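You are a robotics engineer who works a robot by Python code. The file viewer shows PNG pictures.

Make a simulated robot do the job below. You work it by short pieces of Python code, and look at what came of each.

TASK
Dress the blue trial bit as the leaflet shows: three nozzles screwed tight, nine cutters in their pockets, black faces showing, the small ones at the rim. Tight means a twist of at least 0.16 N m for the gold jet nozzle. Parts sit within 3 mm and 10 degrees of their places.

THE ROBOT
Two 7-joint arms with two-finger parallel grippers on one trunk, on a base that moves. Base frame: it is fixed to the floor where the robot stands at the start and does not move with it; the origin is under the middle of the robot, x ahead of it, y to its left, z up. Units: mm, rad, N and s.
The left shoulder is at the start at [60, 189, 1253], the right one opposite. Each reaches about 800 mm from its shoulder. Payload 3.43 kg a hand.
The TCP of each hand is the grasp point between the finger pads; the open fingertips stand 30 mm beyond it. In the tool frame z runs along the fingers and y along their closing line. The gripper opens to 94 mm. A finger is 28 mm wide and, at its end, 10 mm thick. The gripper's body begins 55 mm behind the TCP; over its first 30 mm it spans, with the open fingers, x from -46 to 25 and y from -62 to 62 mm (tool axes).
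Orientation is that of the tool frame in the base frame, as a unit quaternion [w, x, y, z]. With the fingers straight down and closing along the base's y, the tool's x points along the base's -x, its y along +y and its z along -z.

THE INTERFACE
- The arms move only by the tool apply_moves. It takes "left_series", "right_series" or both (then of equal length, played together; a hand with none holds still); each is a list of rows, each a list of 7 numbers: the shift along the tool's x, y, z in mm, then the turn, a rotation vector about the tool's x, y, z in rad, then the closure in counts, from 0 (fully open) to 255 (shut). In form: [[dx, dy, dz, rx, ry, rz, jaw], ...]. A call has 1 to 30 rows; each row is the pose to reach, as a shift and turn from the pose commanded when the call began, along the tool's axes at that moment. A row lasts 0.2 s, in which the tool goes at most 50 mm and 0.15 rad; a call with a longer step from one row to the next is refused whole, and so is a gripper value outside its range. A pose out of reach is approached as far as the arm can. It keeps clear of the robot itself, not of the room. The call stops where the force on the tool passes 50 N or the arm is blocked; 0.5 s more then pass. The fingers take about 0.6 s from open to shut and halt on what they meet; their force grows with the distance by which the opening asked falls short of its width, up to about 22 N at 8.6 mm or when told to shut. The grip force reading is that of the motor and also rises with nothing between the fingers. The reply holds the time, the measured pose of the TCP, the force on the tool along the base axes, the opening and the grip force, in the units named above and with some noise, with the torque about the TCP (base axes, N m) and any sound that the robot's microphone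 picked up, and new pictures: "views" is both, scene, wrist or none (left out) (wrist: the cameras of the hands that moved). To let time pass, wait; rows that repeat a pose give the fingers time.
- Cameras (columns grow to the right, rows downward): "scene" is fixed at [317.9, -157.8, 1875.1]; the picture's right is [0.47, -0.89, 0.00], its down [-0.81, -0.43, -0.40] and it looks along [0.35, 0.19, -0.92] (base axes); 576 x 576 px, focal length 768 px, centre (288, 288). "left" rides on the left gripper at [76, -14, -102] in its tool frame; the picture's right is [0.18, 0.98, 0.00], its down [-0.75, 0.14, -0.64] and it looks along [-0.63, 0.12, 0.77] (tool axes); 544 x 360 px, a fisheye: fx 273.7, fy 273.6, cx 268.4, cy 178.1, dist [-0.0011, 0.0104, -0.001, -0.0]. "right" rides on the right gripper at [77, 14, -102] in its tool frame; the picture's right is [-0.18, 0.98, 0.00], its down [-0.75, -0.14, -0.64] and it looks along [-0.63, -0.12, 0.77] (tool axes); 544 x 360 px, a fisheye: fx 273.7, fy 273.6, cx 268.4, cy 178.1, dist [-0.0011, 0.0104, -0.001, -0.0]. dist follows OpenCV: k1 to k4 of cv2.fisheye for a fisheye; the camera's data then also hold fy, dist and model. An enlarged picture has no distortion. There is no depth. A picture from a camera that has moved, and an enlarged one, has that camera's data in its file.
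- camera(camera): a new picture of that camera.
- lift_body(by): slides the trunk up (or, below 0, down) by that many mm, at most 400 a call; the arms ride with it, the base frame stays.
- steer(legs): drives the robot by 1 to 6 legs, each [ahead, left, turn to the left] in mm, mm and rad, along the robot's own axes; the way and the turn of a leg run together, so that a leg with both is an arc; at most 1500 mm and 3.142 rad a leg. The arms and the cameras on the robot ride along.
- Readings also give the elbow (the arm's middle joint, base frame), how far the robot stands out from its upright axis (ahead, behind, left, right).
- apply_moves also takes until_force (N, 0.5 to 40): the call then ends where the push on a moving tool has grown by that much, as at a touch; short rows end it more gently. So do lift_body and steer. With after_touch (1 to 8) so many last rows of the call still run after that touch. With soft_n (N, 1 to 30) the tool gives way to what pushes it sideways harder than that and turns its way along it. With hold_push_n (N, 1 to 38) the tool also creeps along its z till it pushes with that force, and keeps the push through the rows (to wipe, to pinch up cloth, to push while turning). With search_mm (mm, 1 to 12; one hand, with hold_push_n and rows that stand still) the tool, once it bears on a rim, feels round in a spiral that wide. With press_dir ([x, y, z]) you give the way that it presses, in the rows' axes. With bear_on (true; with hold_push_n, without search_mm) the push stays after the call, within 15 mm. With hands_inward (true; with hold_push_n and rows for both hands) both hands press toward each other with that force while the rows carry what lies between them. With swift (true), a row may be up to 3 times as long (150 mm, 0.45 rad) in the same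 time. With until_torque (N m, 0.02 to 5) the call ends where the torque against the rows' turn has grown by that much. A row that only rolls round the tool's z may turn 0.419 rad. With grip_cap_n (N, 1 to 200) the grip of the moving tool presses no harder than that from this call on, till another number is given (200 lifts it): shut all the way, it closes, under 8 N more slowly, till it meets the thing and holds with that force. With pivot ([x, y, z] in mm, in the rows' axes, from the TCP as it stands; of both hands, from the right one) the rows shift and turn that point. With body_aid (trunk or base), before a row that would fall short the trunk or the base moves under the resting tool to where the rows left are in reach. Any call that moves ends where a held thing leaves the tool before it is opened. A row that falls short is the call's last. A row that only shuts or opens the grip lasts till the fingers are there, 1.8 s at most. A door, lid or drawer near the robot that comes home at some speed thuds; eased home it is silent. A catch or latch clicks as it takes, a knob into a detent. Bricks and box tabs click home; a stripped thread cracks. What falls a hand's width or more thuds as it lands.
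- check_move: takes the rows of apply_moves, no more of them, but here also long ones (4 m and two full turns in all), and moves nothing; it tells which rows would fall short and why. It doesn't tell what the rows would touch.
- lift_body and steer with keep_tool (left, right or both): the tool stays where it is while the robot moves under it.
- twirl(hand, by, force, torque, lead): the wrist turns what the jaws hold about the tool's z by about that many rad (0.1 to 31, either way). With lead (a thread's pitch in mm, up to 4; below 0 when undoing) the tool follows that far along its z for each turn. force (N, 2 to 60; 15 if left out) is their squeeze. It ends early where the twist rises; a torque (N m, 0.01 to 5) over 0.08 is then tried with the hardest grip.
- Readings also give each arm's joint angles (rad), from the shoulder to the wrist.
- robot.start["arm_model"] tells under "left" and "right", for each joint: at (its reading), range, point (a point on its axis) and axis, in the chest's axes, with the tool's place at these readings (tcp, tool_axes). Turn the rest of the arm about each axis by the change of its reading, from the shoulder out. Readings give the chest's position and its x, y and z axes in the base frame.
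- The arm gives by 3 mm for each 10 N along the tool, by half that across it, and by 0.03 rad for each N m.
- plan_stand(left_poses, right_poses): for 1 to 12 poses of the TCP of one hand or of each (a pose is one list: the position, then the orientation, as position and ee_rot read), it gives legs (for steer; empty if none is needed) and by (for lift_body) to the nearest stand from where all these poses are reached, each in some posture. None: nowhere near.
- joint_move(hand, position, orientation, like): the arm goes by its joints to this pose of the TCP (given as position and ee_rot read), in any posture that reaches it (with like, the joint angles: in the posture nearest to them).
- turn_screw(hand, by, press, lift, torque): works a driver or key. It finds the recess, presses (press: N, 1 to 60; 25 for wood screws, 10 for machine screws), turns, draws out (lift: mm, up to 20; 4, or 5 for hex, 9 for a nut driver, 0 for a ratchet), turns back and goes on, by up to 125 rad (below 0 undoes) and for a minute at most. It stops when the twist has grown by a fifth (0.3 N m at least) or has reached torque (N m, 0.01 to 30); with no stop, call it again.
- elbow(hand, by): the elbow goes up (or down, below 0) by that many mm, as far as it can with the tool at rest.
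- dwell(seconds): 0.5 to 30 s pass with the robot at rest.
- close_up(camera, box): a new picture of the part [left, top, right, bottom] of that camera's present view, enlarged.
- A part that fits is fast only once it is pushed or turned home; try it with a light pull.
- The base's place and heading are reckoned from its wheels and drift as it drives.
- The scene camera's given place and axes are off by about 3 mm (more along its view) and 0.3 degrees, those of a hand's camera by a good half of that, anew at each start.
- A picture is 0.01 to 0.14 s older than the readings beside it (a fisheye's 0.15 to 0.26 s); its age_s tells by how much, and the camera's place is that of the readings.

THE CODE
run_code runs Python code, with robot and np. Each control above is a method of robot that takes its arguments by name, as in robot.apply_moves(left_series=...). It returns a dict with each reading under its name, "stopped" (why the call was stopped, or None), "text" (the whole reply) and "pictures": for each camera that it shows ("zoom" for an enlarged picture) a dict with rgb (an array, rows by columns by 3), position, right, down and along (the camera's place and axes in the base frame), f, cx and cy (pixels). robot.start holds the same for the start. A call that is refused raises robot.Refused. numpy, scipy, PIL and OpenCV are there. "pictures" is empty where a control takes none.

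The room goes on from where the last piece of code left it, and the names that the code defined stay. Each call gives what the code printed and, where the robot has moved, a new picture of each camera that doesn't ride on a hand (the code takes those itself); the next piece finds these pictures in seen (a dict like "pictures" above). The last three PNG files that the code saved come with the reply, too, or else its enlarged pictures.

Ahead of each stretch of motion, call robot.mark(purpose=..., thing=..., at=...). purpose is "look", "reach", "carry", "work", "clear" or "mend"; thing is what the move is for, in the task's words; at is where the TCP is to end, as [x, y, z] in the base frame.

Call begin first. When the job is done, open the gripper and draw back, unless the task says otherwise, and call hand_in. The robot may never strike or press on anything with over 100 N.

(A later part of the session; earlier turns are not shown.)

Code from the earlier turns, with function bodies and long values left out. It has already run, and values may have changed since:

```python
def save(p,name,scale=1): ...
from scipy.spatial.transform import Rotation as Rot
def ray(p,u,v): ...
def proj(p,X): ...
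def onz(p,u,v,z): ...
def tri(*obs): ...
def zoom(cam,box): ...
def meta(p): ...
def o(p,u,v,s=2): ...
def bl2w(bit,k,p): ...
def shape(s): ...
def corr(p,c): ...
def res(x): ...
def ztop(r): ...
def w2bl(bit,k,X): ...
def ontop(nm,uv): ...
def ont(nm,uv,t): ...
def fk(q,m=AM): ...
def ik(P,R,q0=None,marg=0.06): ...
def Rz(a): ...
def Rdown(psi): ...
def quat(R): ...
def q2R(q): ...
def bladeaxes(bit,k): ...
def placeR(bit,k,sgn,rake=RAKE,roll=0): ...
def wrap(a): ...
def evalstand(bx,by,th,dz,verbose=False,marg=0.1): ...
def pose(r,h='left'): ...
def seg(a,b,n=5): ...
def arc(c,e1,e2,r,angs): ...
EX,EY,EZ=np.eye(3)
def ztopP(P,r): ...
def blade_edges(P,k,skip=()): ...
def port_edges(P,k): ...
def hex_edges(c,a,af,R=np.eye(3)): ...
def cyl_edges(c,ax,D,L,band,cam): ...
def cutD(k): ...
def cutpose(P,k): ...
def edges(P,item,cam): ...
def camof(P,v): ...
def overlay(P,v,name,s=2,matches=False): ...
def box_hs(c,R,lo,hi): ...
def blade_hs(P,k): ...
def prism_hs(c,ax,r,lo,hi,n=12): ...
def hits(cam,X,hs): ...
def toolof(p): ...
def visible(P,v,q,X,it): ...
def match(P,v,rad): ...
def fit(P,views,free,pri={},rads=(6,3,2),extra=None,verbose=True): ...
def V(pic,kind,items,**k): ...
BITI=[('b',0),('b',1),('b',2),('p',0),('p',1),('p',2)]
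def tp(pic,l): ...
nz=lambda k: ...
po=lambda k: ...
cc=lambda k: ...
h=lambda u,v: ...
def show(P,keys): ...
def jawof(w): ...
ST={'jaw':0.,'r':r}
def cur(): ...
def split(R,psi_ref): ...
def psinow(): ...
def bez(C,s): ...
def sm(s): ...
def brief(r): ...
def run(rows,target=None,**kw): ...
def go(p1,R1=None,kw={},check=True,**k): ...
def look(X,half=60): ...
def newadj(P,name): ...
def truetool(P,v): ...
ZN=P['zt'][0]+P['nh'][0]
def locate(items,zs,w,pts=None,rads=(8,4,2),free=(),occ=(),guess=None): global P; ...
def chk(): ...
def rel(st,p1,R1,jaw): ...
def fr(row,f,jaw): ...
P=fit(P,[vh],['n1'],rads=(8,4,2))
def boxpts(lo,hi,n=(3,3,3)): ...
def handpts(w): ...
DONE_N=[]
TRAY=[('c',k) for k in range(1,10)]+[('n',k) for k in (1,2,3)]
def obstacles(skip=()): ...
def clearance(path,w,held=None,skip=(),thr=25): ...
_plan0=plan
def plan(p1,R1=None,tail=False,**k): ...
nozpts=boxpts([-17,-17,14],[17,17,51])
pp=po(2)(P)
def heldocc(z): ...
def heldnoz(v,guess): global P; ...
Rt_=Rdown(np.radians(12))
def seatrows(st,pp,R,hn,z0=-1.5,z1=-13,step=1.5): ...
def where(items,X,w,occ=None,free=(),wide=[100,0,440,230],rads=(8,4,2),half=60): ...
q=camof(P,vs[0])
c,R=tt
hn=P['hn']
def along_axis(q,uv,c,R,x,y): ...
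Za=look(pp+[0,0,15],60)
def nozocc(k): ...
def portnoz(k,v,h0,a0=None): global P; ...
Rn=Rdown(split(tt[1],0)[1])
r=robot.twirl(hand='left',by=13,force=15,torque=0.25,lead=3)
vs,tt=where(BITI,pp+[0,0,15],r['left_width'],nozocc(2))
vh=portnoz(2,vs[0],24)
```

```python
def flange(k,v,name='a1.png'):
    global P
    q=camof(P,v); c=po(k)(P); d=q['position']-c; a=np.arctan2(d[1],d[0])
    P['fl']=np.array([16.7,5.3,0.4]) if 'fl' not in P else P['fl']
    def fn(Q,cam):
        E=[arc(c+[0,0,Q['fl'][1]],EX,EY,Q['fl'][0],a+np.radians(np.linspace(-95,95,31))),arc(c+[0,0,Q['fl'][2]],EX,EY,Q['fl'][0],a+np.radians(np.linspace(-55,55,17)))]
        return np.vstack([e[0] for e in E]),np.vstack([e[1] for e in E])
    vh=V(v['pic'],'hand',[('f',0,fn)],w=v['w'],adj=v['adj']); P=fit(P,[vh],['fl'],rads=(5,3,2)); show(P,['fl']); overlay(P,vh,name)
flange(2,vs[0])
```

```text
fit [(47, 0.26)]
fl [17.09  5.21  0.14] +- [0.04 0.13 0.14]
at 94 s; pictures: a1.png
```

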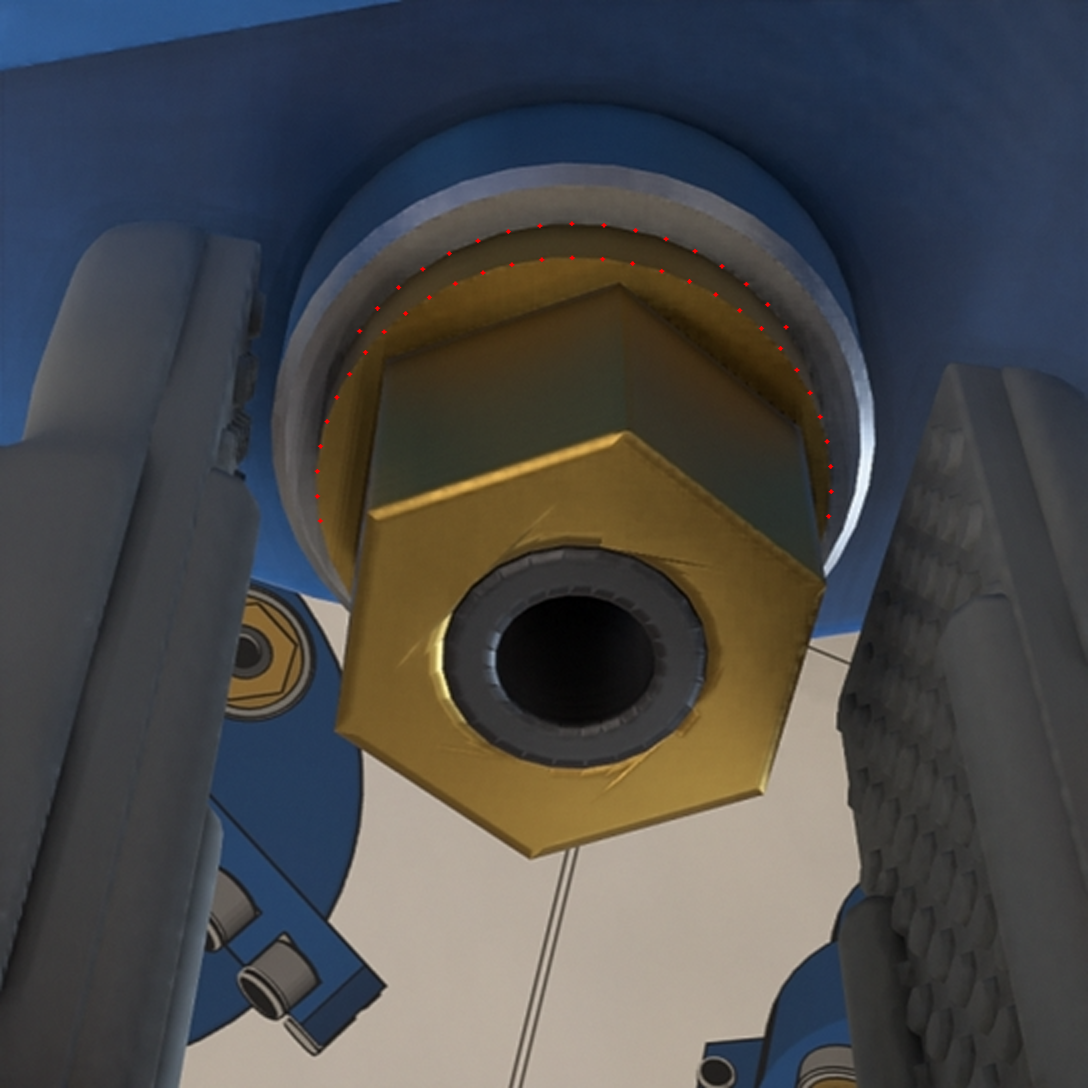

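```python
DONE_N.append(2)
def traycheck(name='a3.png'):
    Sa=zoom('scene',[295,290,485,480]); va=V(Sa,'scene',list(TRAY)); match(P,va,3); q=camof(P,va); out={}
    for it,idx,u,nn in va['m']:
        X=edges(P,it,q['position'])[0]; e=np.abs(((proj(q,X[idx])-u)*nn).sum(1)); out[it[0]+str(it[1])]=round(float(np.sum(e<0.8))/len(X),2)
    print('tray match',out)
    if name: overlay(P,va,name,s=1)
    return va
va=traycheck(None)
def arcvia(p0,p1,ztop=1085,up0=55,dn1=70):
    p0=np.array(p0);p1=np.array(p1)
    if p0[2]>p1[2]: return [p0+[0,0,up0],np.r_[p0[:2]*.75+p1[:2]*.25,ztop+40],np.r_[p1[:2]*.97+p0[:2]*.03,ztop+40],p1+[0,0,max(dn1,(ztop-p1[2])*0.6)]]
    return [p0+[0,0,(ztop-p0[2])*0.68],np.r_[p0[:2]*.96+p1[:2]*.04,ztop+45],np.r_[p1[:2]*.75+p0[:2]*.25,ztop+50],p1+[0,0,up0]]
n=P['n2']; tgt=np.array([n[0],n[1],ZN+14]); Rg=Rdown(n[2]); hov=tgt+[0,0,38]
rows,path=plan(hov,Rg,via=arcvia(tt[0],hov,up0=75),start=tt,tail=True,jaw=jawof(48),jw=(0.2,0.7),rot=(0.1,0.9))
clearance([tt]+path,48); print(robot.check_move(left_series=rows)['text'])
print(np.array([p for p,_ in path]).round(0))
```

```text
tray match {'c1': 0.88, 'c2': 0.78, 'c3': 0.85, 'c4': 0.73, 'c5': 0.95, 'c6': 0.73, 'c7': 0.88, 'c8': 0.8, 'c9': 0.93, 'n2': 0.97, 'n3': 0.7}
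clear (rows 16): {'blade1': (9.7, 1.5), 'blade2': (3.7, 0.0), 'body': (13.5, 0.0), 'noz2': (4.0, 1.5), 'n2': (22.0, 14.0)}
every row is in reach
[[ 733.  164. 1011.]
 [ 730.  160. 1035.]
 [ 718.  141. 1065.]
 [ 699.  112. 1084.]
 [ 678.   79. 1091.]
 [ 656.   46. 1089.]
 [ 636.   15. 1076.]
 [ 618.  -13. 1053.]
 [ 605.  -33. 1021.]
 [ 596.  -46.  985.]
 [ 592.  -52.  946.]
 [ 591.  -54.  908.]
 [ 590.  -55.  884.]
 [ 590.  -55.  876.]
 [ 590.  -55.  876.]]
at 94 s; pictures: scene, 104_zoom.png
```

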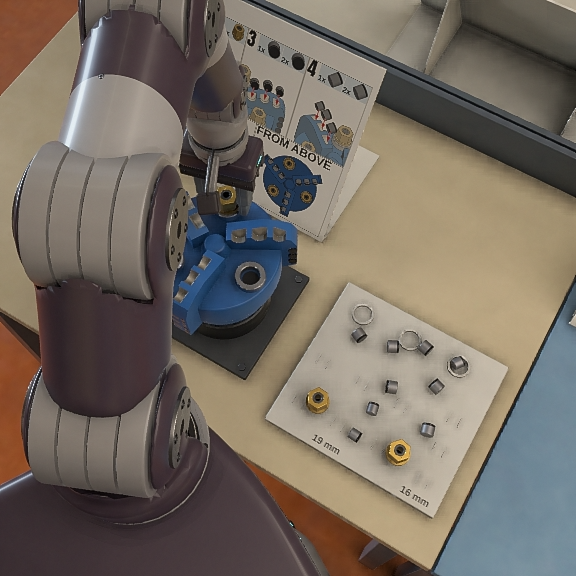

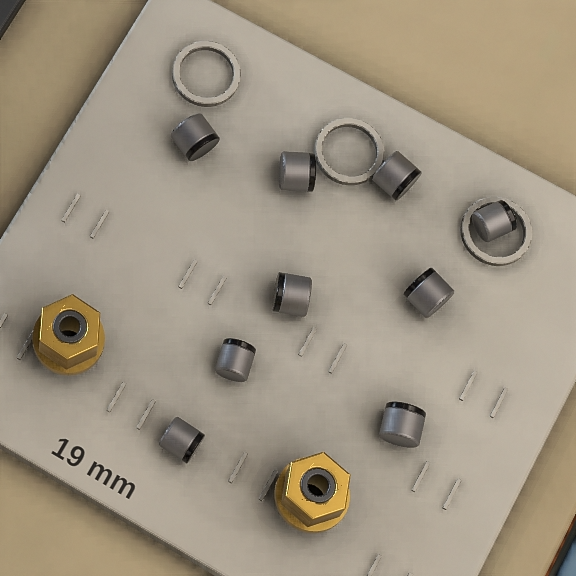

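```python
def arcvia(p0,p1,ztop=1085,up=60,u0=EZ,u1=EZ):
    p0=np.array(p0);p1=np.array(p1)
    if p0[2]<p1[2]: return arcvia(p1,p0,ztop,up,u1,u0)[::-1]
    return [p0+u0*up*.6,p0+u0*up*1.3,np.r_[p0[:2]*.65+p1[:2]*.35,ztop+45],np.r_[p1[:2],ztop+45],p1+[0,0,max(60,(ztop-p1[2])*0.6)]]
rows,path=plan(hov,Rg,via=arcvia(tt[0],hov),start=tt,tail=True,jaw=jawof(48),jw=(0.2,0.7),rot=(0.1,0.9))
cl=clearance([tt]+path,42); t=robot.check_move(left_series=rows)['text']; print(t)
assert min(v[0] for v in cl.values())>2 and t.startswith('every')
robot.mark(purpose='reach',thing='gold jet nozzle',at=tgt.round().tolist())
r=run(rows,path[-1])
def traywhere(item,X,w):
    global P
    Za=look(X,60); Zb=zoom('left',[80,0,440,240])
    c,R=toolof(Za)
    vs=locate([i for i in TRAY],[Za,Zb],w,rads=(8,4,2)); v=V(Za,'hand',[item],w=w,adj=vs[0]['adj'])
    key=item[0]+str(item[1]); old=P[key].copy(); P=fit(P,[v],[key],rads=(5,3,2)); print('moved by',P[key][:2]-old[:2],np.degrees(P[key][2]-old[2]).round(1))
    return vs,truetool(P,vs[0])
vs,tt=traywhere(('n',2),nz(2)(P),48); print('true-hov',tt[0]-hov,Rot.from_matrix(tt[1]@Rg.T).as_rotvec()*1000)
overlay(P,vs[1],'a1.png')
```

```text
clear (rows 16): {'blade1': (11.1, 1.5), 'blade2': (5.8, 0.0), 'body': (13.5, 0.0), 'noz2': (2.6, 1.5), 'n2': (22.0, 14.0)}
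every row is in reach
t 97.9 stop None pos [590.6, -56.2, 874.7] F [1.7, 0.6, 0.1] T [-0.03, 0.0, 0.01] w 48.3 gf 0.0 q [0.218, 0.747, 1.072, 1.532, -0.002, -0.211, 0.771] chest [222.4, -97.9, 1307.5]
    {"left joints allow a turn about the tool's z of": [3.665, -5.061]}
    err [-0.22 -0.11 -0.89] rot mrad [-0.79 -0.56  0.18] read-cam [ 0.49 -1.4  -0.5 ]
fit [(30, 0.38), (317, 0.32)]
a11 [ 0.26 -0.96 -0.1  -0.22  2.14 -1.02] +- [0.22 0.36 0.23 1.85 1.34 0.63]
fit [(30, 0.41)]
moved by [ 0.04 -0.08] 0.1
true-hov [-0.14 -1.16 -1.14] [-1.01  1.58 -0.84]
at 98 s; pictures: scene, a1.png
```

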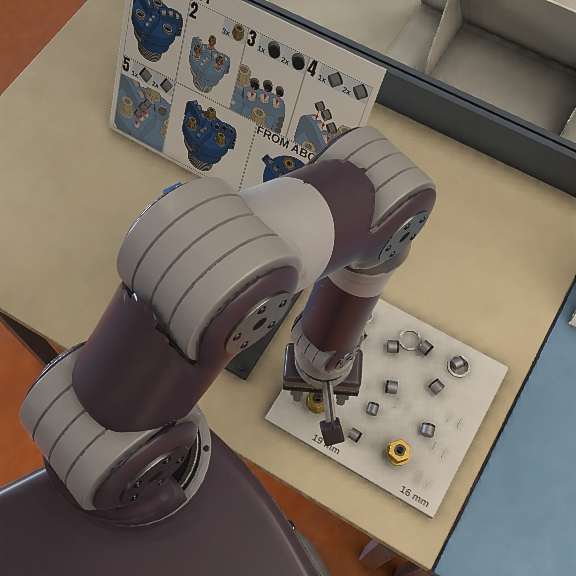

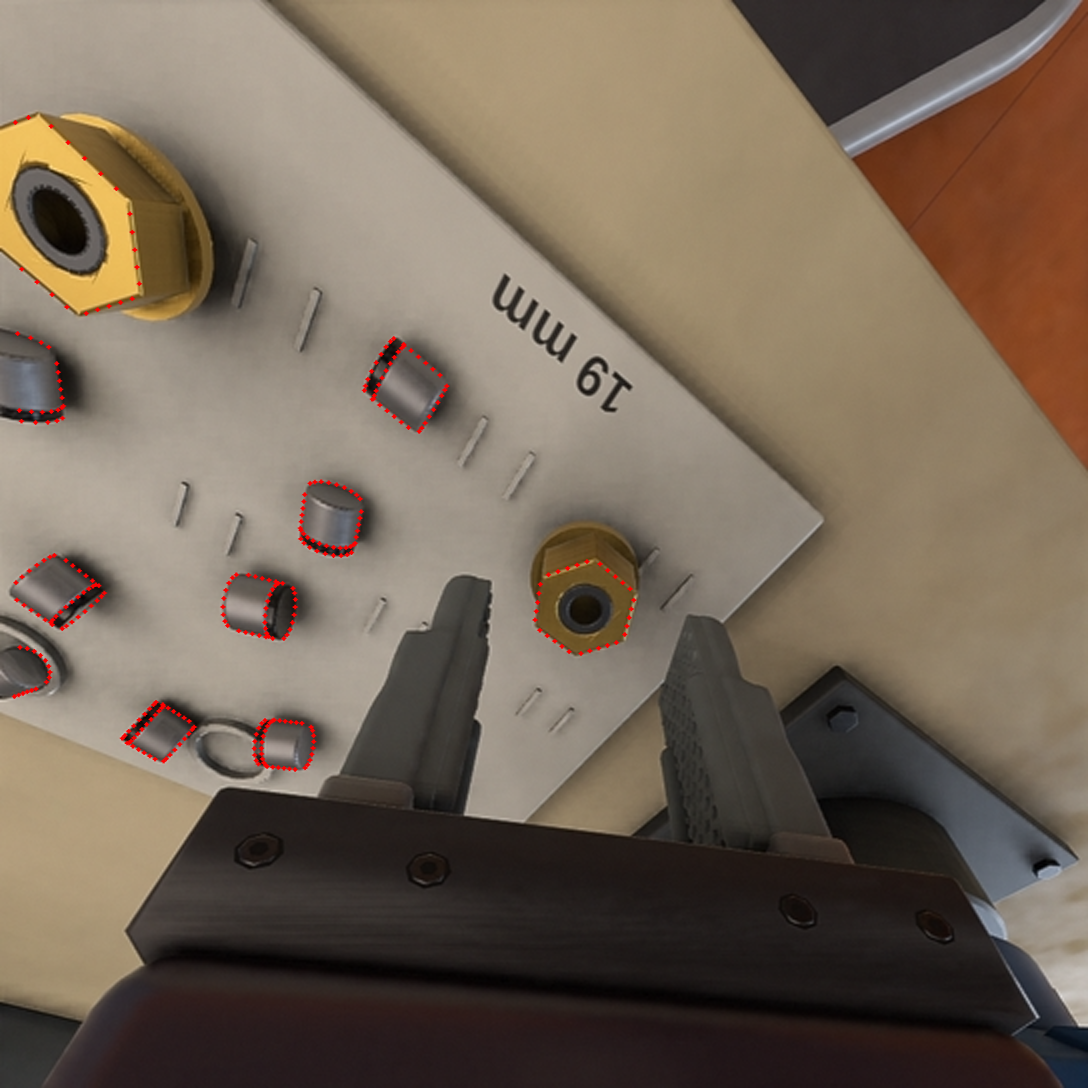

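```python
def gripnoz(k,tt):
    n=P['n%d'%k]; tgt=np.array([n[0],n[1],ZN+14.5]); Rg=Rdown(split(tt[1],0)[1]+wrap(6*(n[2]-split(tt[1],0)[1]))/6)
    row=rel(tt,tgt,Rg,255); lat=lambda f,j:[row[0],row[1],row[2]*f]+row[3:6]+[j]
    r=run([fr(row,0.2,jawof(48)),lat(0.6,jawof(46)),lat(0.9,jawof(42)),lat(1,jawof(37)),row],(tgt,Rg))
    TRAY.remove(('n',k))
    vs,t2=where(TRAY,tgt+[0,0,-20],27,wide=[80,0,440,240]); print('true-tgt',t2[0]-tgt,Rot.from_matrix(t2[1]@Rg.T).as_rotvec()*1000)
    vh=heldnoz(vs[0],[0,0.2,t2[0][2]-ZN,0]); overlay(P,vh,'a1.png',1); return r,t2
r,tt=gripnoz(2,tt); hn=P['hn'].copy()
pp=po(0)(P); Rt_=Rdown(np.radians(23)); hov=pp+[0,0,12+51]
rows,path=plan(hov,Rt_,via=arcvia(tt[0],hov),start=tt,tail=True,rot=(0.1,0.9))
cl=clearance(path,27,nozpts); t=robot.check_move(left_series=rows)['text']; print(t)
```

```text
t 99.5 stop None pos [591.0, -53.8, 839.4] F [0.0, -1.1, 2.4] T [0.0, 0.01, -0.02] w 26.8 gf 22.2 q [0.22, 0.888, 1.068, 1.414, 0.026, -0.23, 0.742] chest [222.2, -98.3, 1307.5]
    {"left joints allow a turn about the tool's z of": [3.665, -5.061]}
    err [0.02 1.47 2.12] rot mrad [ 6.35 -3.76 -1.2 ] read-cam [ 0.62 -0.5  -1.32]
fit [(0, None), (152, 0.22)]
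a12 [-0.05 -0.86 -1.05  0.92  4.96 -2.26] +- [0.39 0.56 0.59 3.72 3.08 1.04]
true-tgt [-0.44  0.56  0.79] [ 7.27  1.19 -3.48]
fit [(19, 0.35)]
held [-0.57  0.35 15.41 -0.  ]
clear (rows 15): {'blade0': (16.2, 12.5), 'blade2': (13.7, 12.5), 'body': (17.0, 13.0), 'tray': (9.4, 0.0)}
every row is in reach
at 100 s; pictures: scene, a1.png
```

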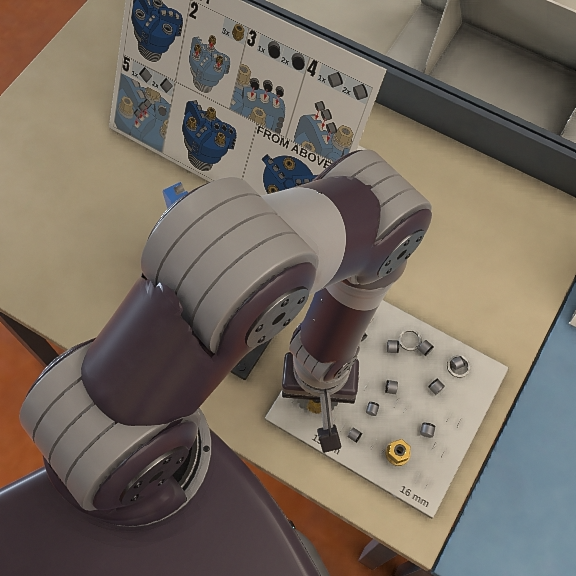

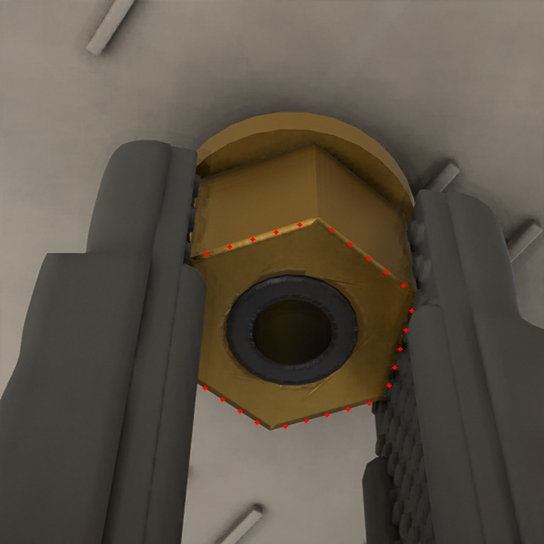

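```python
robot.mark(purpose='carry',thing='gold jet nozzle',at=(pp+[0,0,46]).round().tolist())
r=run(rows,path[-1])
def bitocc(z,held=True):
    H=heldocc(z) if held else []
    for k in DONE_N: H+=[prism_hs(po(k)(P),EZ,16.2,0,25.5),prism_hs(po(k)(P),EZ,17.6,0,6)]
    return H
def bititems(): return [('b',0),('b',1),('b',2)]+[('p',k) for k in range(3)]
vs,tt=where(bititems(),pp+[0,0,15],27,bitocc,wide=[100,0,440,300]); print('true-hov',tt[0]-hov,Rot.from_matrix(tt[1]@Rt_.T).as_rotvec()*1000)
vh=heldnoz(vs[0],hn); overlay(P,vs[0],'a1.png',1); overlay(P,vs[1],'a2.png',1)
```

```text
t 102.6 stop None pos [626.0, 196.9, 1025.3] F [-0.3, 0.0, -2.0] T [0.02, 0.03, 0.0] w 26.8 gf 22.1 q [1.175, 0.407, 0.719, 1.843, 0.03, 0.173, -0.218] chest [222.2, -98.9, 1309.3]
    {"left joints allow a turn about the tool's z of": [2.793, -3.316]}
    err [-1.69  3.02 -0.87] rot mrad [-3.88 -4.53  4.07] read-cam [ 0.46  0.85 -1.43]
fit [(15, 0.6), (225, 0.28)]
a13 [ 1.4   1.21  4.33  1.56 -2.6   0.02] +- [0.34 0.35 0.36 2.07 2.33 0.83]
true-hov [-0.03  4.39  3.7 ] [-2.33 -7.13  4.08]
fit [(18, 0.28)]
held [-0.36  0.06 14.97 -0.01]
at 103 s; pictures: scene, a1.png, a2.png
```

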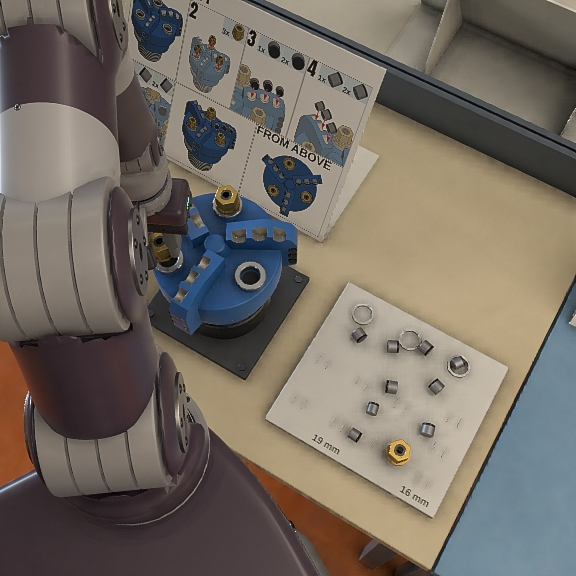

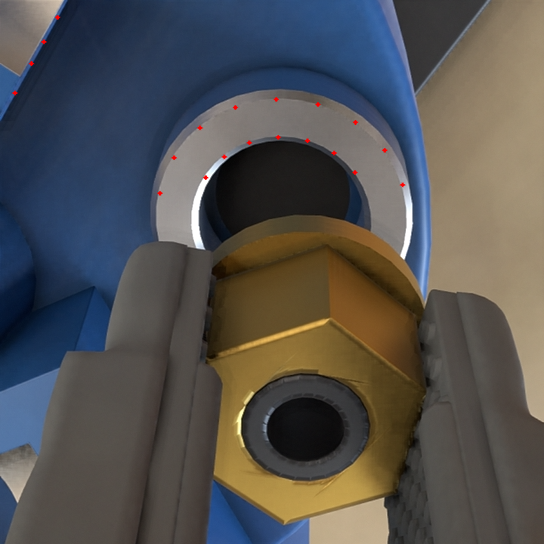

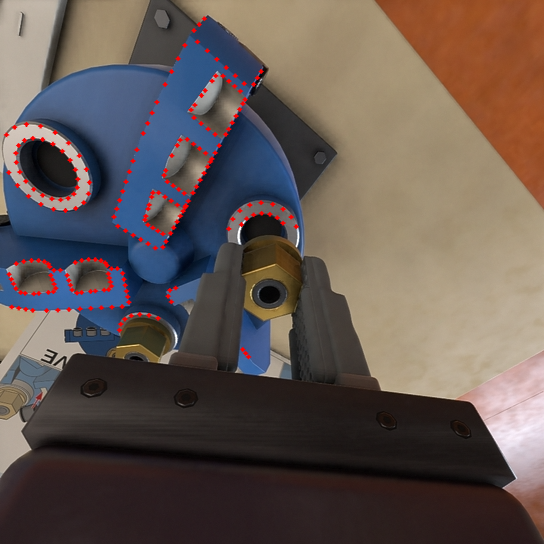

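```python
def plan(p1,R1=None,tail=False,**k):
    rows,path=_plan0(np.array(p1,float),R1,**k)
    if tail and 2<len(rows)<29:
        a,b=np.array(rows[-2]),np.array(rows[-1]); d=max(np.linalg.norm((b-a)[:3]),1e-6)
        for dd in (0.7,0.15):
            rows.insert(-1,[float(v) for v in b+(a-b)*min(0.3*dd,dd/d)]); path.insert(-1,path[-1])
    return rows,path
def settle():
    r=robot.dwell(seconds=0.5); ST['r']=r; return r
settle()
vs,tt=where(bititems(),pp+[0,0,15],27,bitocc,wide=[100,0,440,300]); print('true-hov',tt[0]-hov,Rot.from_matrix(tt[1]@Rt_.T).as_rotvec()*1000)
vh=heldnoz(vs[0],hn); hn=P['hn'].copy()
rows,base=seatrows(tt,pp,Rt_,hn,z1=-11)
r=run(rows,until_force=4)
vs,tt=where(bititems(),pp+[0,0,15],27,bitocc,wide=[100,0,440,300]); print('true-base',tt[0]-base,Rot.from_matrix(tt[1]@Rt_.T).as_rotvec()*1000)
vh=heldnoz(vs[0],hn); overlay(P,vs[0],'a1.png',1.5)
```

```text
fit [(22, 0.41), (230, 0.26)]
a14 [ 0.07 -1.08 -0.57  1.94  1.32 -0.8 ] +- [0.31 0.3  0.27 1.73 2.09 0.78]
true-hov [-0.93  4.19 -1.06] [-0.32 -3.42  3.98]
fit [(21, 0.83)]
held [-0.29  0.31 15.19 -0.02]
t 105.1 stop stopped in row 7 (left hand): the force on the tool changed by as much as was asked; the commanded pose now lies on the row's line, as far along as the tool got pos [627.7, 190.6, 1013.3] F [-0.1, 0.2, -1.4] T [-0.04, 0.02, 0.03] w 26.8 gf 21.6 q [1.161, 0.438, 0.735, 1.826, 0.035, 0.14, -0.209] chest [222.2, -98.8, 1309.3]
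    {"left joints allow a turn about the tool's z of": [2.793, -5.411], 'stopped in row 7 (left hand)': "the force on the tool changed by as much as was asked; the commanded pose now lies on the row's line, as far along as the tool got"}
fit [(9, 0.15), (206, 0.25)]
a15 [ 1.25  0.2  -0.6  -1.35  0.46 -0.41] +- [0.27 0.29 0.27 1.9  2.01 0.8 ]
true-base [-0.51 -0.44 -2.91] [-3.69 -3.92  3.03]
fit [(23, 0.32)]
held [-0.16  0.18 14.7  -0.01]
at 105 s; pictures: scene, a1.png
```

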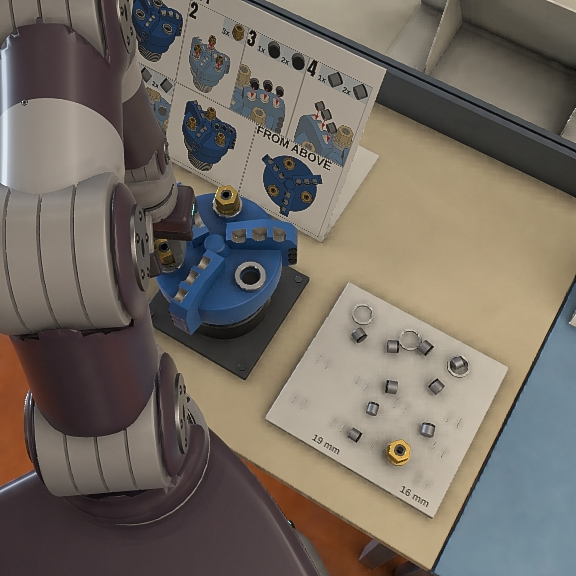

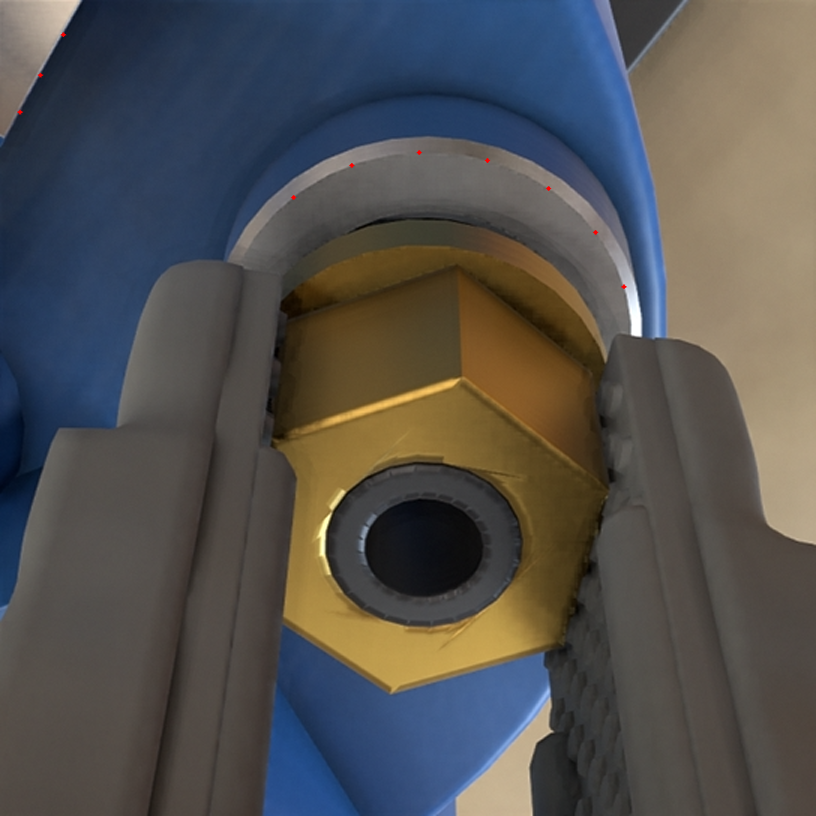

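```python
z0=(tt[0]-base)[2]
rows=[rel(tt,base+[0,0,z],Rt_,255) for z in np.arange(z0-1,-10,-1.0)]
r=run(rows,until_force=6)
vs,tt=where(bititems(),pp+[0,0,15],27,bitocc,wide=[100,0,440,300]); print('true-base',tt[0]-base,Rot.from_matrix(tt[1]@Rt_.T).as_rotvec()*1000)
vh=heldnoz(vs[0],hn); print('top over port',tt[0][2]-P['hn'][2]-pp[2]); overlay(P,vs[0],'a1.png',1)
```

```text
t 106.8 stop stopped in row 6 (left hand): the force on the tool changed by as much as was asked; the commanded pose now lies on the row's line, as far along as the tool got pos [626.5, 191.2, 1009.6] F [0.1, -0.4, -3.3] T [0.08, -0.03, -0.02] w 26.8 gf 21.9 q [1.161, 0.449, 0.738, 1.819, 0.028, 0.134, -0.211] chest [222.2, -98.8, 1309.3]
    {"left joints allow a turn about the tool's z of": [2.793, -3.142], 'stopped in row 6 (left hand)': "the force on the tool changed by as much as was asked; the commanded pose now lies on the row's line, as far along as the tool got"}
fit [(7, 0.31), (201, 0.21)]
a16 [ 1.55  0.67 -0.02  0.67 -0.36 -0.95] +- [0.26 0.3  0.29 2.02 2.05 0.82]
true-base [-0.21 -0.01 -6.11] [-2.52 -3.28 -5.71]
fit [(19, 0.47)]
held [-0.01  0.03 14.78 -0.01]
top over port 31.104503245726164
at 107 s; pictures: scene, a1.png
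```

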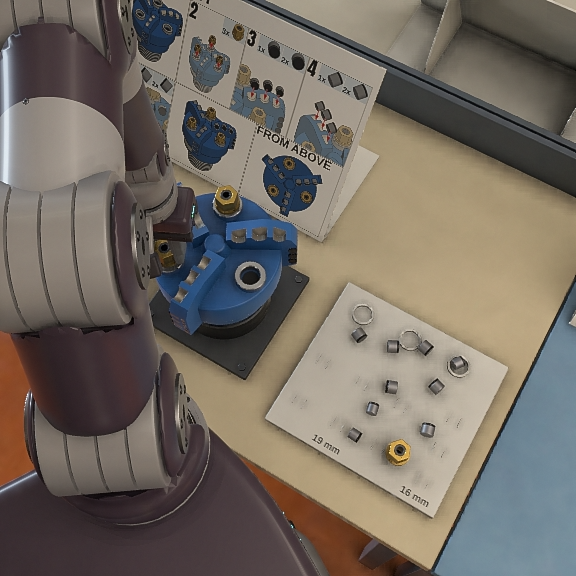

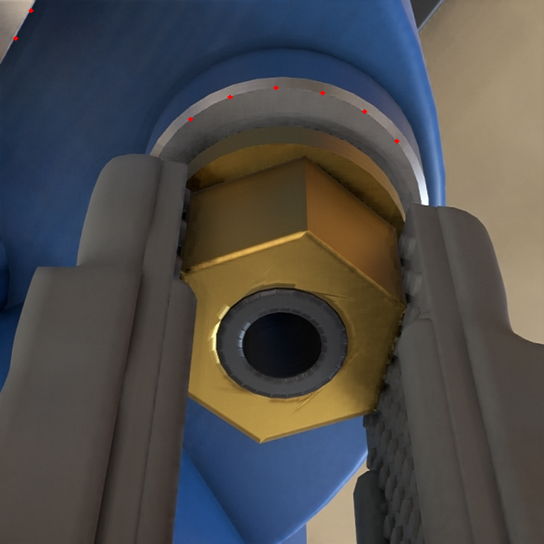

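```python
def screw(k,by=24):
    pp=po(k)(P)
    robot.mark(purpose='work',thing='gold jet nozzle',at=(pp+[0,0,39]).round().tolist())
    r=robot.twirl(hand='left',by=by,force=15,torque=0.25,lead=2); ST['r']=r; brief(r)
    ST['jaw']=jawof(r['left_width'])
    vs,tt=where(bititems(),pp+[0,0,15],r['left_width'],lambda z:bitocc(z,False)+nozocc(k)(z),wide=[100,0,440,300]); print(tt[0]-pp)
    vh=portnoz(k,vs[0],24.6); flange(k,vs[0]); return r,vs,tt
r,vs,tt=screw(0)
```

```text
t 178.3 stop the twist at the wrist rose to the torque asked for pos [626.5, 192.2, 1004.1] F [0.9, 0.0, -0.1] T [0.01, 0.03, -0.01] w 41.8 gf 0.0 q [1.162, 0.869, 0.044, 2.232, 0.874, 0.005, -0.014] chest [222.2, -98.8, 1309.3]
    {'left_mean force': [-0.15, 0.03, -0.05], 'right_mean force': [0.18, -0.06, 0.04], 'fingers rolled': 18.64, 'strokes': 9}
fit [(11, 0.4), (215, 0.24)]
a17 [ 2.56 -1.87 -0.78 -0.28 -0.2  -3.13] +- [0.28 0.23 0.14 1.74 1.9  0.75]
[ 0.57 -0.41 40.69]
nozzle top over port [-0.12  0.03 23.74] yaw 82.6 rel. to tool 0.1 score 18.6 tips below top 13.1
fit [(48, 0.46)]
fl [17.15  5.37  0.29] +- [0.05 0.16 0.18]
at 178 s; pictures: scene, a1.png
```

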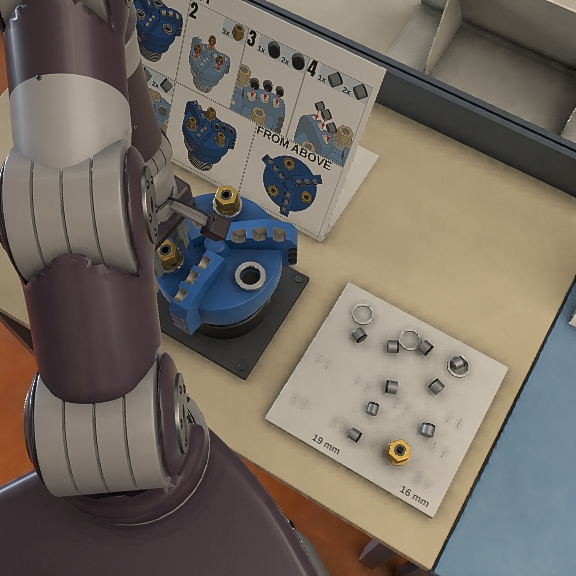

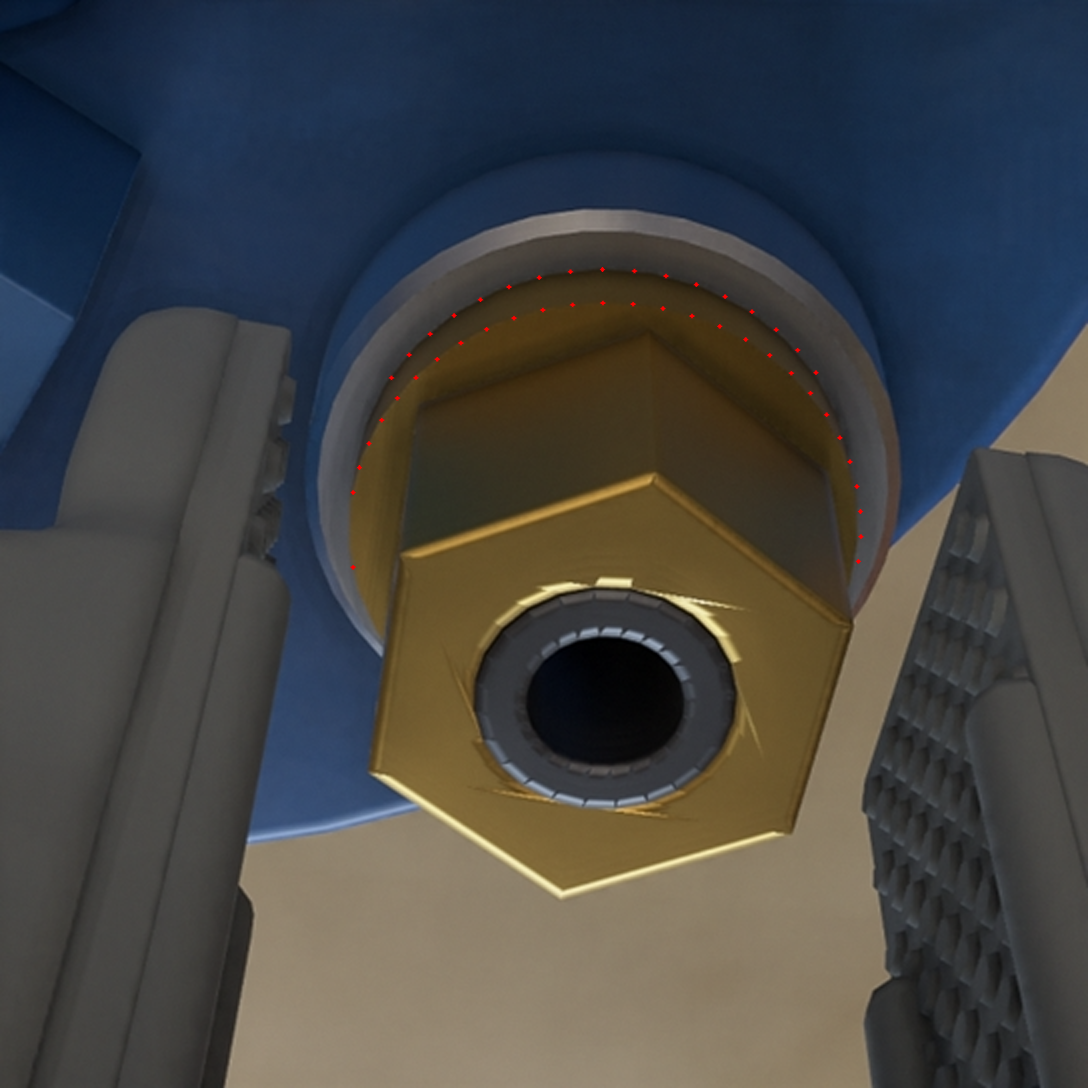

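```python
DONE_N.append(0)
va=traycheck(None)
n=P['n3']; tgt=np.array([n[0],n[1],ZN+14]); Rg=Rdown(n[2]); hov=tgt+[0,0,38]
rows,path=plan(hov,Rg,via=arcvia(tt[0],hov,ztop=1075),start=tt,tail=True,jaw=jawof(48),jw=(0.2,0.7),rot=(0.1,0.9))
cl=clearance([tt]+path,42); t=robot.check_move(left_series=rows)['text']; print(t)
assert min(v[0] for v in cl.values())>2 and t.startswith('every')
robot.mark(purpose='reach',thing='gold jet nozzle',at=tgt.round().tolist())
r=run(rows,path[-1])
vs,tt=traywhere(('n',3),nz(3)(P),48); print('true-hov',tt[0]-hov,Rot.from_matrix(tt[1]@Rg.T).as_rotvec()*1000)
overlay(P,vs[1],'a1.png',1.5)
```

```text
tray match {'c1': 0.9, 'c2': 0.78, 'c3': 0.85, 'c4': 0.73, 'c5': 0.95, 'c6': 0.76, 'c7': 0.8, 'c8': 0.85, 'c9': 0.93, 'n3': 0.7}
clear (rows 21): {'blade0': (23.0, 1.5), 'blade2': (2.6, 0.5), 'body': (15.6, 0.0), 'noz0': (3.0, 0.0), 'n3': (22.0, 18.0)}
every row is in reach
t 184.4 stop None pos [577.8, -189.0, 873.5] F [-0.6, -0.5, -0.5] T [0.0, -0.01, 0.03] w 47.9 gf 0.0 q [-0.232, 1.051, 0.504, 1.717, -0.005, -0.126, 1.11] chest [221.8, -99.3, 1305.1]
    {"left joints allow a turn about the tool's z of": [4.014, -1.92]}
    err [-0.18 -0.72 -2.17] rot mrad [4.71 2.09 4.  ] read-cam [-0.36 -0.92 -0.42]
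fit [(36, 0.28), (106, 0.27)]
a18 [-0.94 -0.73  0.26 -6.96  0.52 -3.56] +- [0.41 0.34 0.5  2.61 2.83 1.67]
fit [(30, 0.29)]
moved by [-0.    0.02] -0.3
true-hov [-1.05 -2.41 -2.19] [-2.24  2.62  0.43]
at 184 s; pictures: scene, a1.png
```

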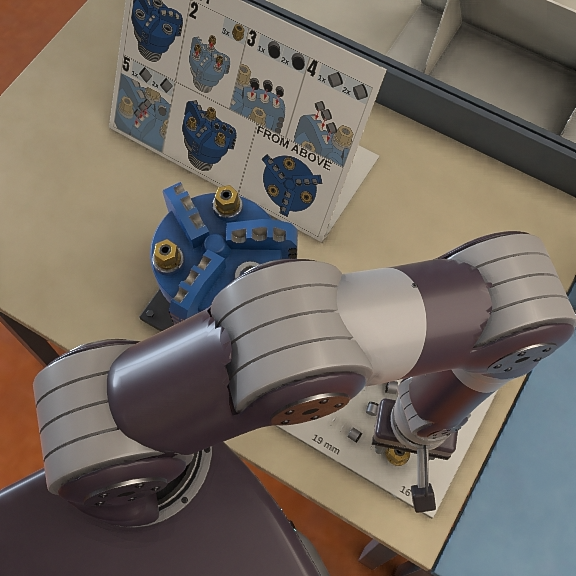

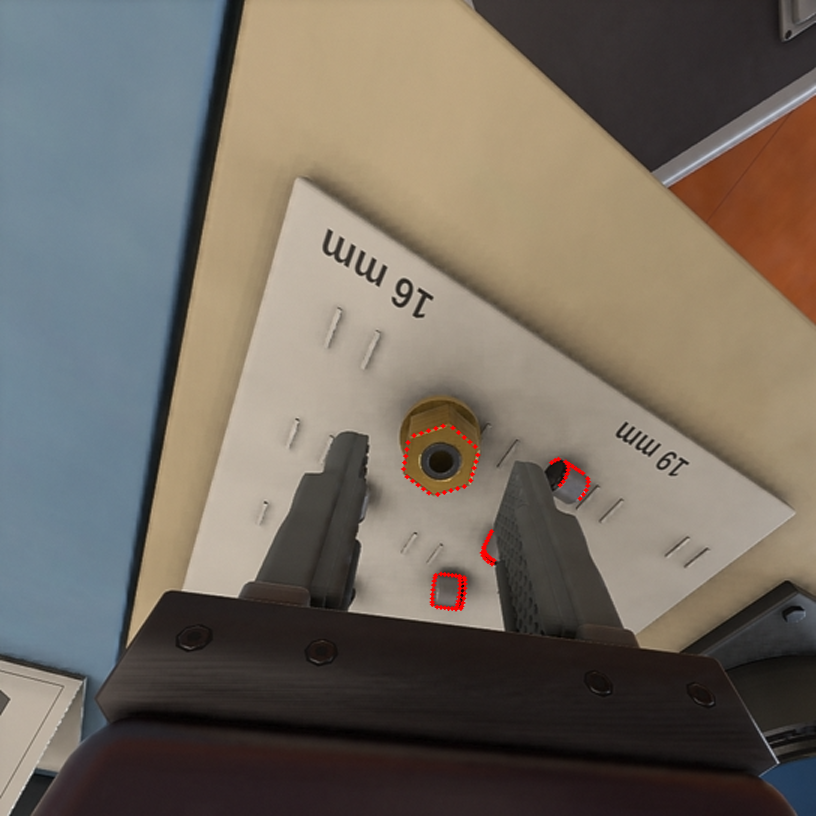

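```python
r,tt=gripnoz(3,tt); hn=P['hn'].copy()
assert 25.5<r['left_width']<27.8 and abs(hn[0])<2.5
pp=po(1)(P); Rt_=Rdown(np.radians(16)); hov=pp+[0,0,12+51]
rows,path=plan(hov,Rt_,via=arcvia(tt[0],hov,ztop=1070),start=tt,tail=True,rot=(0.1,0.9))
cl=clearance(path,27,nozpts); t=robot.check_move(left_series=rows)['text']; print(t)
assert min(v[0] for v in cl.values())>5 and t.startswith('every')
robot.mark(purpose='carry',thing='gold jet nozzle',at=(pp+[0,0,46]).round().tolist())
r=run(rows,path[-1])
vs,tt=where(bititems(),pp+[0,0,15],27,bitocc,wide=[100,0,440,300]); print('true-hov',tt[0]-hov,Rot.from_matrix(tt[1]@Rt_.T).as_rotvec()*1000)
vh=heldnoz(vs[0],hn); overlay(P,vs[0],'a1.png',1); overlay(P,vs[1],'a2.png',1)
```

```text
t 186.0 stop None pos [580.2, -184.9, 837.9] F [-0.4, 1.0, -0.2] T [0.01, -0.01, 0.02] w 26.8 gf 21.7 q [-0.222, 1.162, 0.513, 1.614, 0.016, -0.147, 1.073] chest [222.0, -99.3, 1305.1]
    {"left joints allow a turn about the tool's z of": [4.014, -4.712]}
    err [1.41 2.05 0.44] rot mrad [ 3.46 -0.24  4.67] read-cam [ 0.45  0.39 -1.14]
fit [(0, None), (52, 0.24)]
a19 [-0.36 -0.41 -0.74 -1.34  2.06 -1.15] +- [0.64 0.72 0.62 3.82 3.71 3.16]
true-tgt [ 0.89  1.42 -0.49] [2.13 1.82 3.51]
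fit [(17, 0.45)]
held [ 0.44  0.19 14.5  -0.  ]
clear (rows 17): {'blade0': (15.9, 16.0), 'blade1': (23.4, 13.5), 'body': (17.0, 14.0), 'tray': (7.7, 0.0), 'c9': (17.6, 0.5)}
left hand would fall short: row 8 (row 8: joint 4 at its end (1 is at the shoulder); short by 35.0 mm and 0.0 rad; another posture of the arm reaches the last pose; with body_aid the robot looks for a place from which the rows are in reach)
Traceback (most recent call last):
  File "code38", line 7, in <module>
    assert min(v[0] for v in cl.values())>5 and t.startswith('every')
           ^^^^^^^^^^^^^^^^^^^^^^^^^^^^^^^^^^^^^^^^^^^^^^^^^^^^^^^^^^
AssertionError
at 186 s; pictures: scene, a1.png
```

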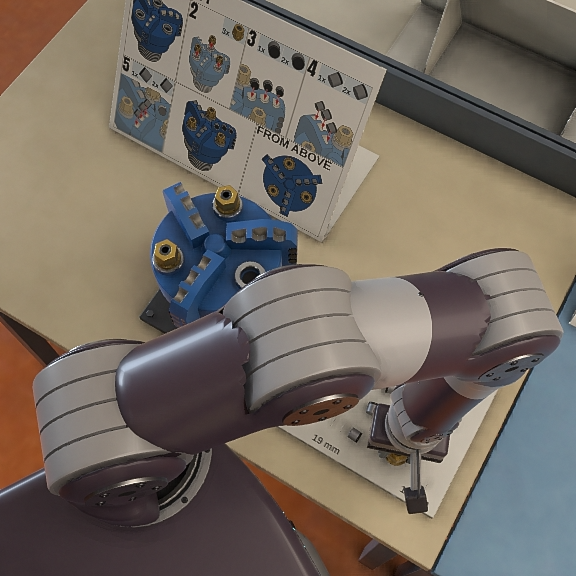

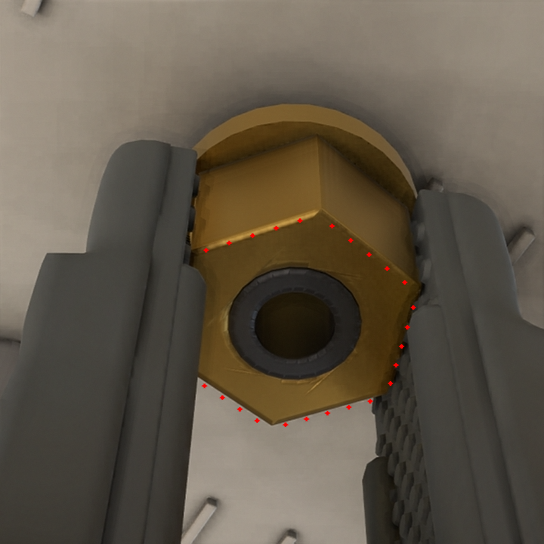

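```python
def arcvia(p0,p1,ztop=1085,up=60,u0=EZ,u1=EZ,bow=0):
    p0=np.array(p0);p1=np.array(p1)
    if p0[2]<p1[2]: return arcvia(p1,p0,ztop,up,u1,u0,bow)[::-1]
    return [p0+u0*up*.6,p0+u0*up*1.3,np.r_[p0[:2]*.65+p1[:2]*.35+[bow,0],ztop+45],np.r_[p1[:2]+[bow,0],ztop+45],p1+[0,0,max(60,(ztop-p1[2])*0.6)]]
for bow in (50,80,110):
    rows,path=plan(hov,Rt_,via=arcvia(tt[0],hov,ztop=1070,bow=bow),start=tt,tail=True,rot=(0.1,0.9))
    cl=clearance(path,27,nozpts); t=robot.check_move(left_series=rows)['text']; print(bow,t)
    if t.startswith('every'): break
assert min(v[0] for v in cl.values())>5 and t.startswith('every')
robot.mark(purpose='carry',thing='gold jet nozzle',at=(pp+[0,0,46]).round().tolist())
r=run(rows,path[-1])
vs,tt=where(bititems(),pp+[0,0,15],27,bitocc,wide=[100,0,440,300]); print('true-hov',tt[0]-hov,Rot.from_matrix(tt[1]@Rt_.T).as_rotvec()*1000)
vh=heldnoz(vs[0],hn); overlay(P,vs[0],'a1.png',1); overlay(P,vs[1],'a2.png',1)
```

```text
clear (rows 17): {'blade0': (15.9, 16.0), 'blade1': (23.4, 13.0), 'body': (17.0, 14.0), 'tray': (7.7, 0.0), 'c9': (17.1, 0.5)}
50 every row is in reach
t 189.3 stop None pos [609.4, -151.1, 1017.7] F [-1.1, -0.3, -1.1] T [-0.03, -0.03, -0.02] w 26.8 gf 22.1 q [-0.066, 0.785, 0.103, 2.246, -0.052, 0.007, 0.986] chest [222.1, -98.7, 1307.2]
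    {'left hand out of reach, approached as far as the arm can': "row 7 (row 7: the arm can't take that pose from this posture; short by 39.0 mm and 0.0 rad)", "left joints allow a turn about the tool's z of": [6.283, -4.887]}
    err [ -48.18 -235.53   -9.09] rot mrad [ 1.21 -0.97  8.34] read-cam [ 0.31 -1.15 -0.81]
fit [(72, 0.26), (14, 0.51)]
a20 [-0.28 -1.61 -0.91  1.23  0.58 -1.26] +- [0.97 0.67 0.89 2.44 2.3  2.47]
true-hov [ -48.48 -237.11  -10.  ] [ 2.44 -0.39  7.08]
fit [(0, None)]
held [ 0.44  0.19 14.5  -0.  ]
at 189 s; pictures: scene, a1.png, a2.png
```

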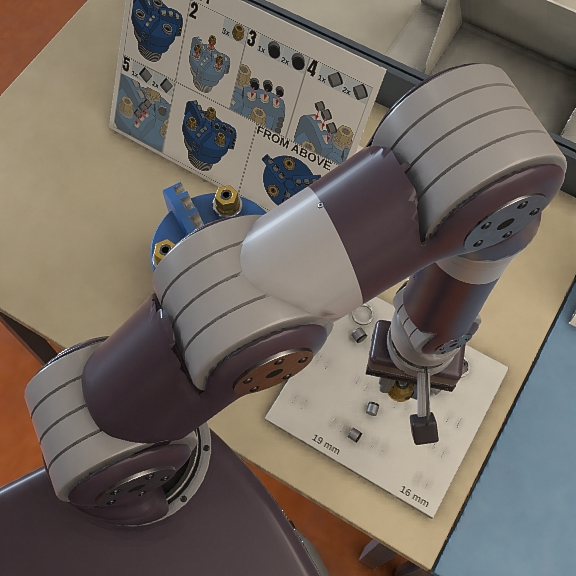

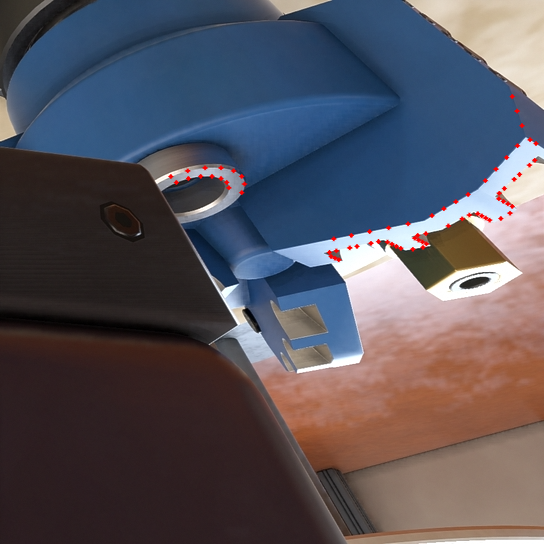

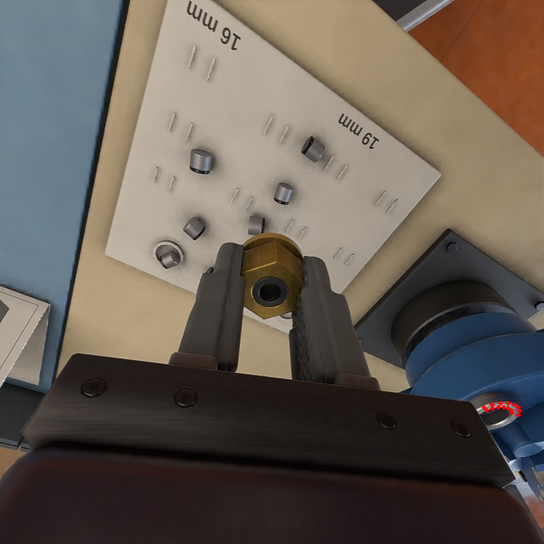

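```python
c0=cur(); st=(c0[0]+[0,-1,-1],c0[1])
for via in ([st[0]+[25,20,50],hov+[10,-90,75],hov+[0,0,70],hov+[0,0,35]],[st[0]+[60,20,40],hov+[50,-90,75],hov+[0,0,70],hov+[0,0,35]],[st[0]+[90,20,10],hov+[70,-90,75],hov+[0,0,70],hov+[0,0,35]]):
    rows,path=plan(hov,Rt_,via=via,start=st,tail=True)
    cl=clearance(path,27,nozpts); t=robot.check_move(left_series=rows)['text']; print(t)
    C=np.array(ST['r']['chest position']);Q=Rz(-0.578); q=np.array(ST['r']['left_joint angles']); out=[]
    for p_,R_ in path:
        q,e=ik(Q.T@(p_-C),Q.T@R_,q0=q,marg=0.01); out.append(q[[1,2,3,4,5]])
    print(np.array(out).T)
```

```text
clear (rows 12): {'blade0': (15.9, 11.0), 'blade1': (23.4, 8.0), 'body': (17.0, 9.0)}
every row is in reach
[[ 0.77  0.72  0.66  0.61  0.58  0.57  0.59  0.66  0.73  0.74  0.74  0.74]
 [ 0.1   0.08  0.06  0.05  0.04  0.04  0.04  0.06  0.09  0.11  0.11  0.11]
 [ 2.25  2.28  2.32  2.36  2.38  2.38  2.36  2.33  2.29  2.27  2.27  2.27]
 [-0.06 -0.03 -0.02 -0.01 -0.01 -0.01 -0.01 -0.01 -0.03 -0.06 -0.06 -0.06]
 [ 0.03  0.06  0.1   0.12  0.14  0.15  0.15  0.09  0.03  0.01  0.01  0.01]]
clear (rows 12): {'blade0': (15.9, 11.0), 'blade1': (23.4, 8.0), 'body': (17.0, 9.0)}
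every row is in reach
[[ 0.78  0.75  0.71  0.67  0.63  0.61  0.61  0.66  0.73  0.74  0.74  0.74]
 [ 0.09  0.07  0.05  0.03  0.02  0.02  0.03  0.06  0.09  0.11  0.11  0.11]
 [ 2.24  2.24  2.25  2.27  2.29  2.31  2.33  2.32  2.29  2.27  2.27  2.27]
 [-0.06 -0.02 -0.01 -0.01 -0.01 -0.01 -0.01 -0.01 -0.02 -0.06 -0.06 -0.06]
 [ 0.03  0.08  0.14  0.17  0.19  0.2   0.18  0.1   0.03  0.01  0.01  0.01]]
clear (rows 13): {'blade0': (15.9, 12.0), 'blade1': (22.9, 8.0), 'body': (17.0, 10.0)}
every row is in reach
[[ 0.79  0.79  0.78  0.74  0.7   0.67  0.64  0.62  0.67  0.73  0.74  0.74  0.74]
 [ 0.1   0.08  0.05  0.03  0.02  0.02  0.02  0.03  0.07  0.09  0.12  0.12  0.12]
 [ 2.23  2.2   2.18  2.19  2.21  2.24  2.28  2.31  2.31  2.29  2.27  2.27  2.27]
 [-0.06 -0.02 -0.01 -0.01 -0.01 -0.01 -0.01 -0.01 -0.01 -0.03 -0.05 -0.05 -0.05]
 [ 0.03  0.07  0.13  0.18  0.2   0.22  0.21  0.18  0.1   0.03  0.01  0.01  0.01]]
at 189 s; pictures: scene
```

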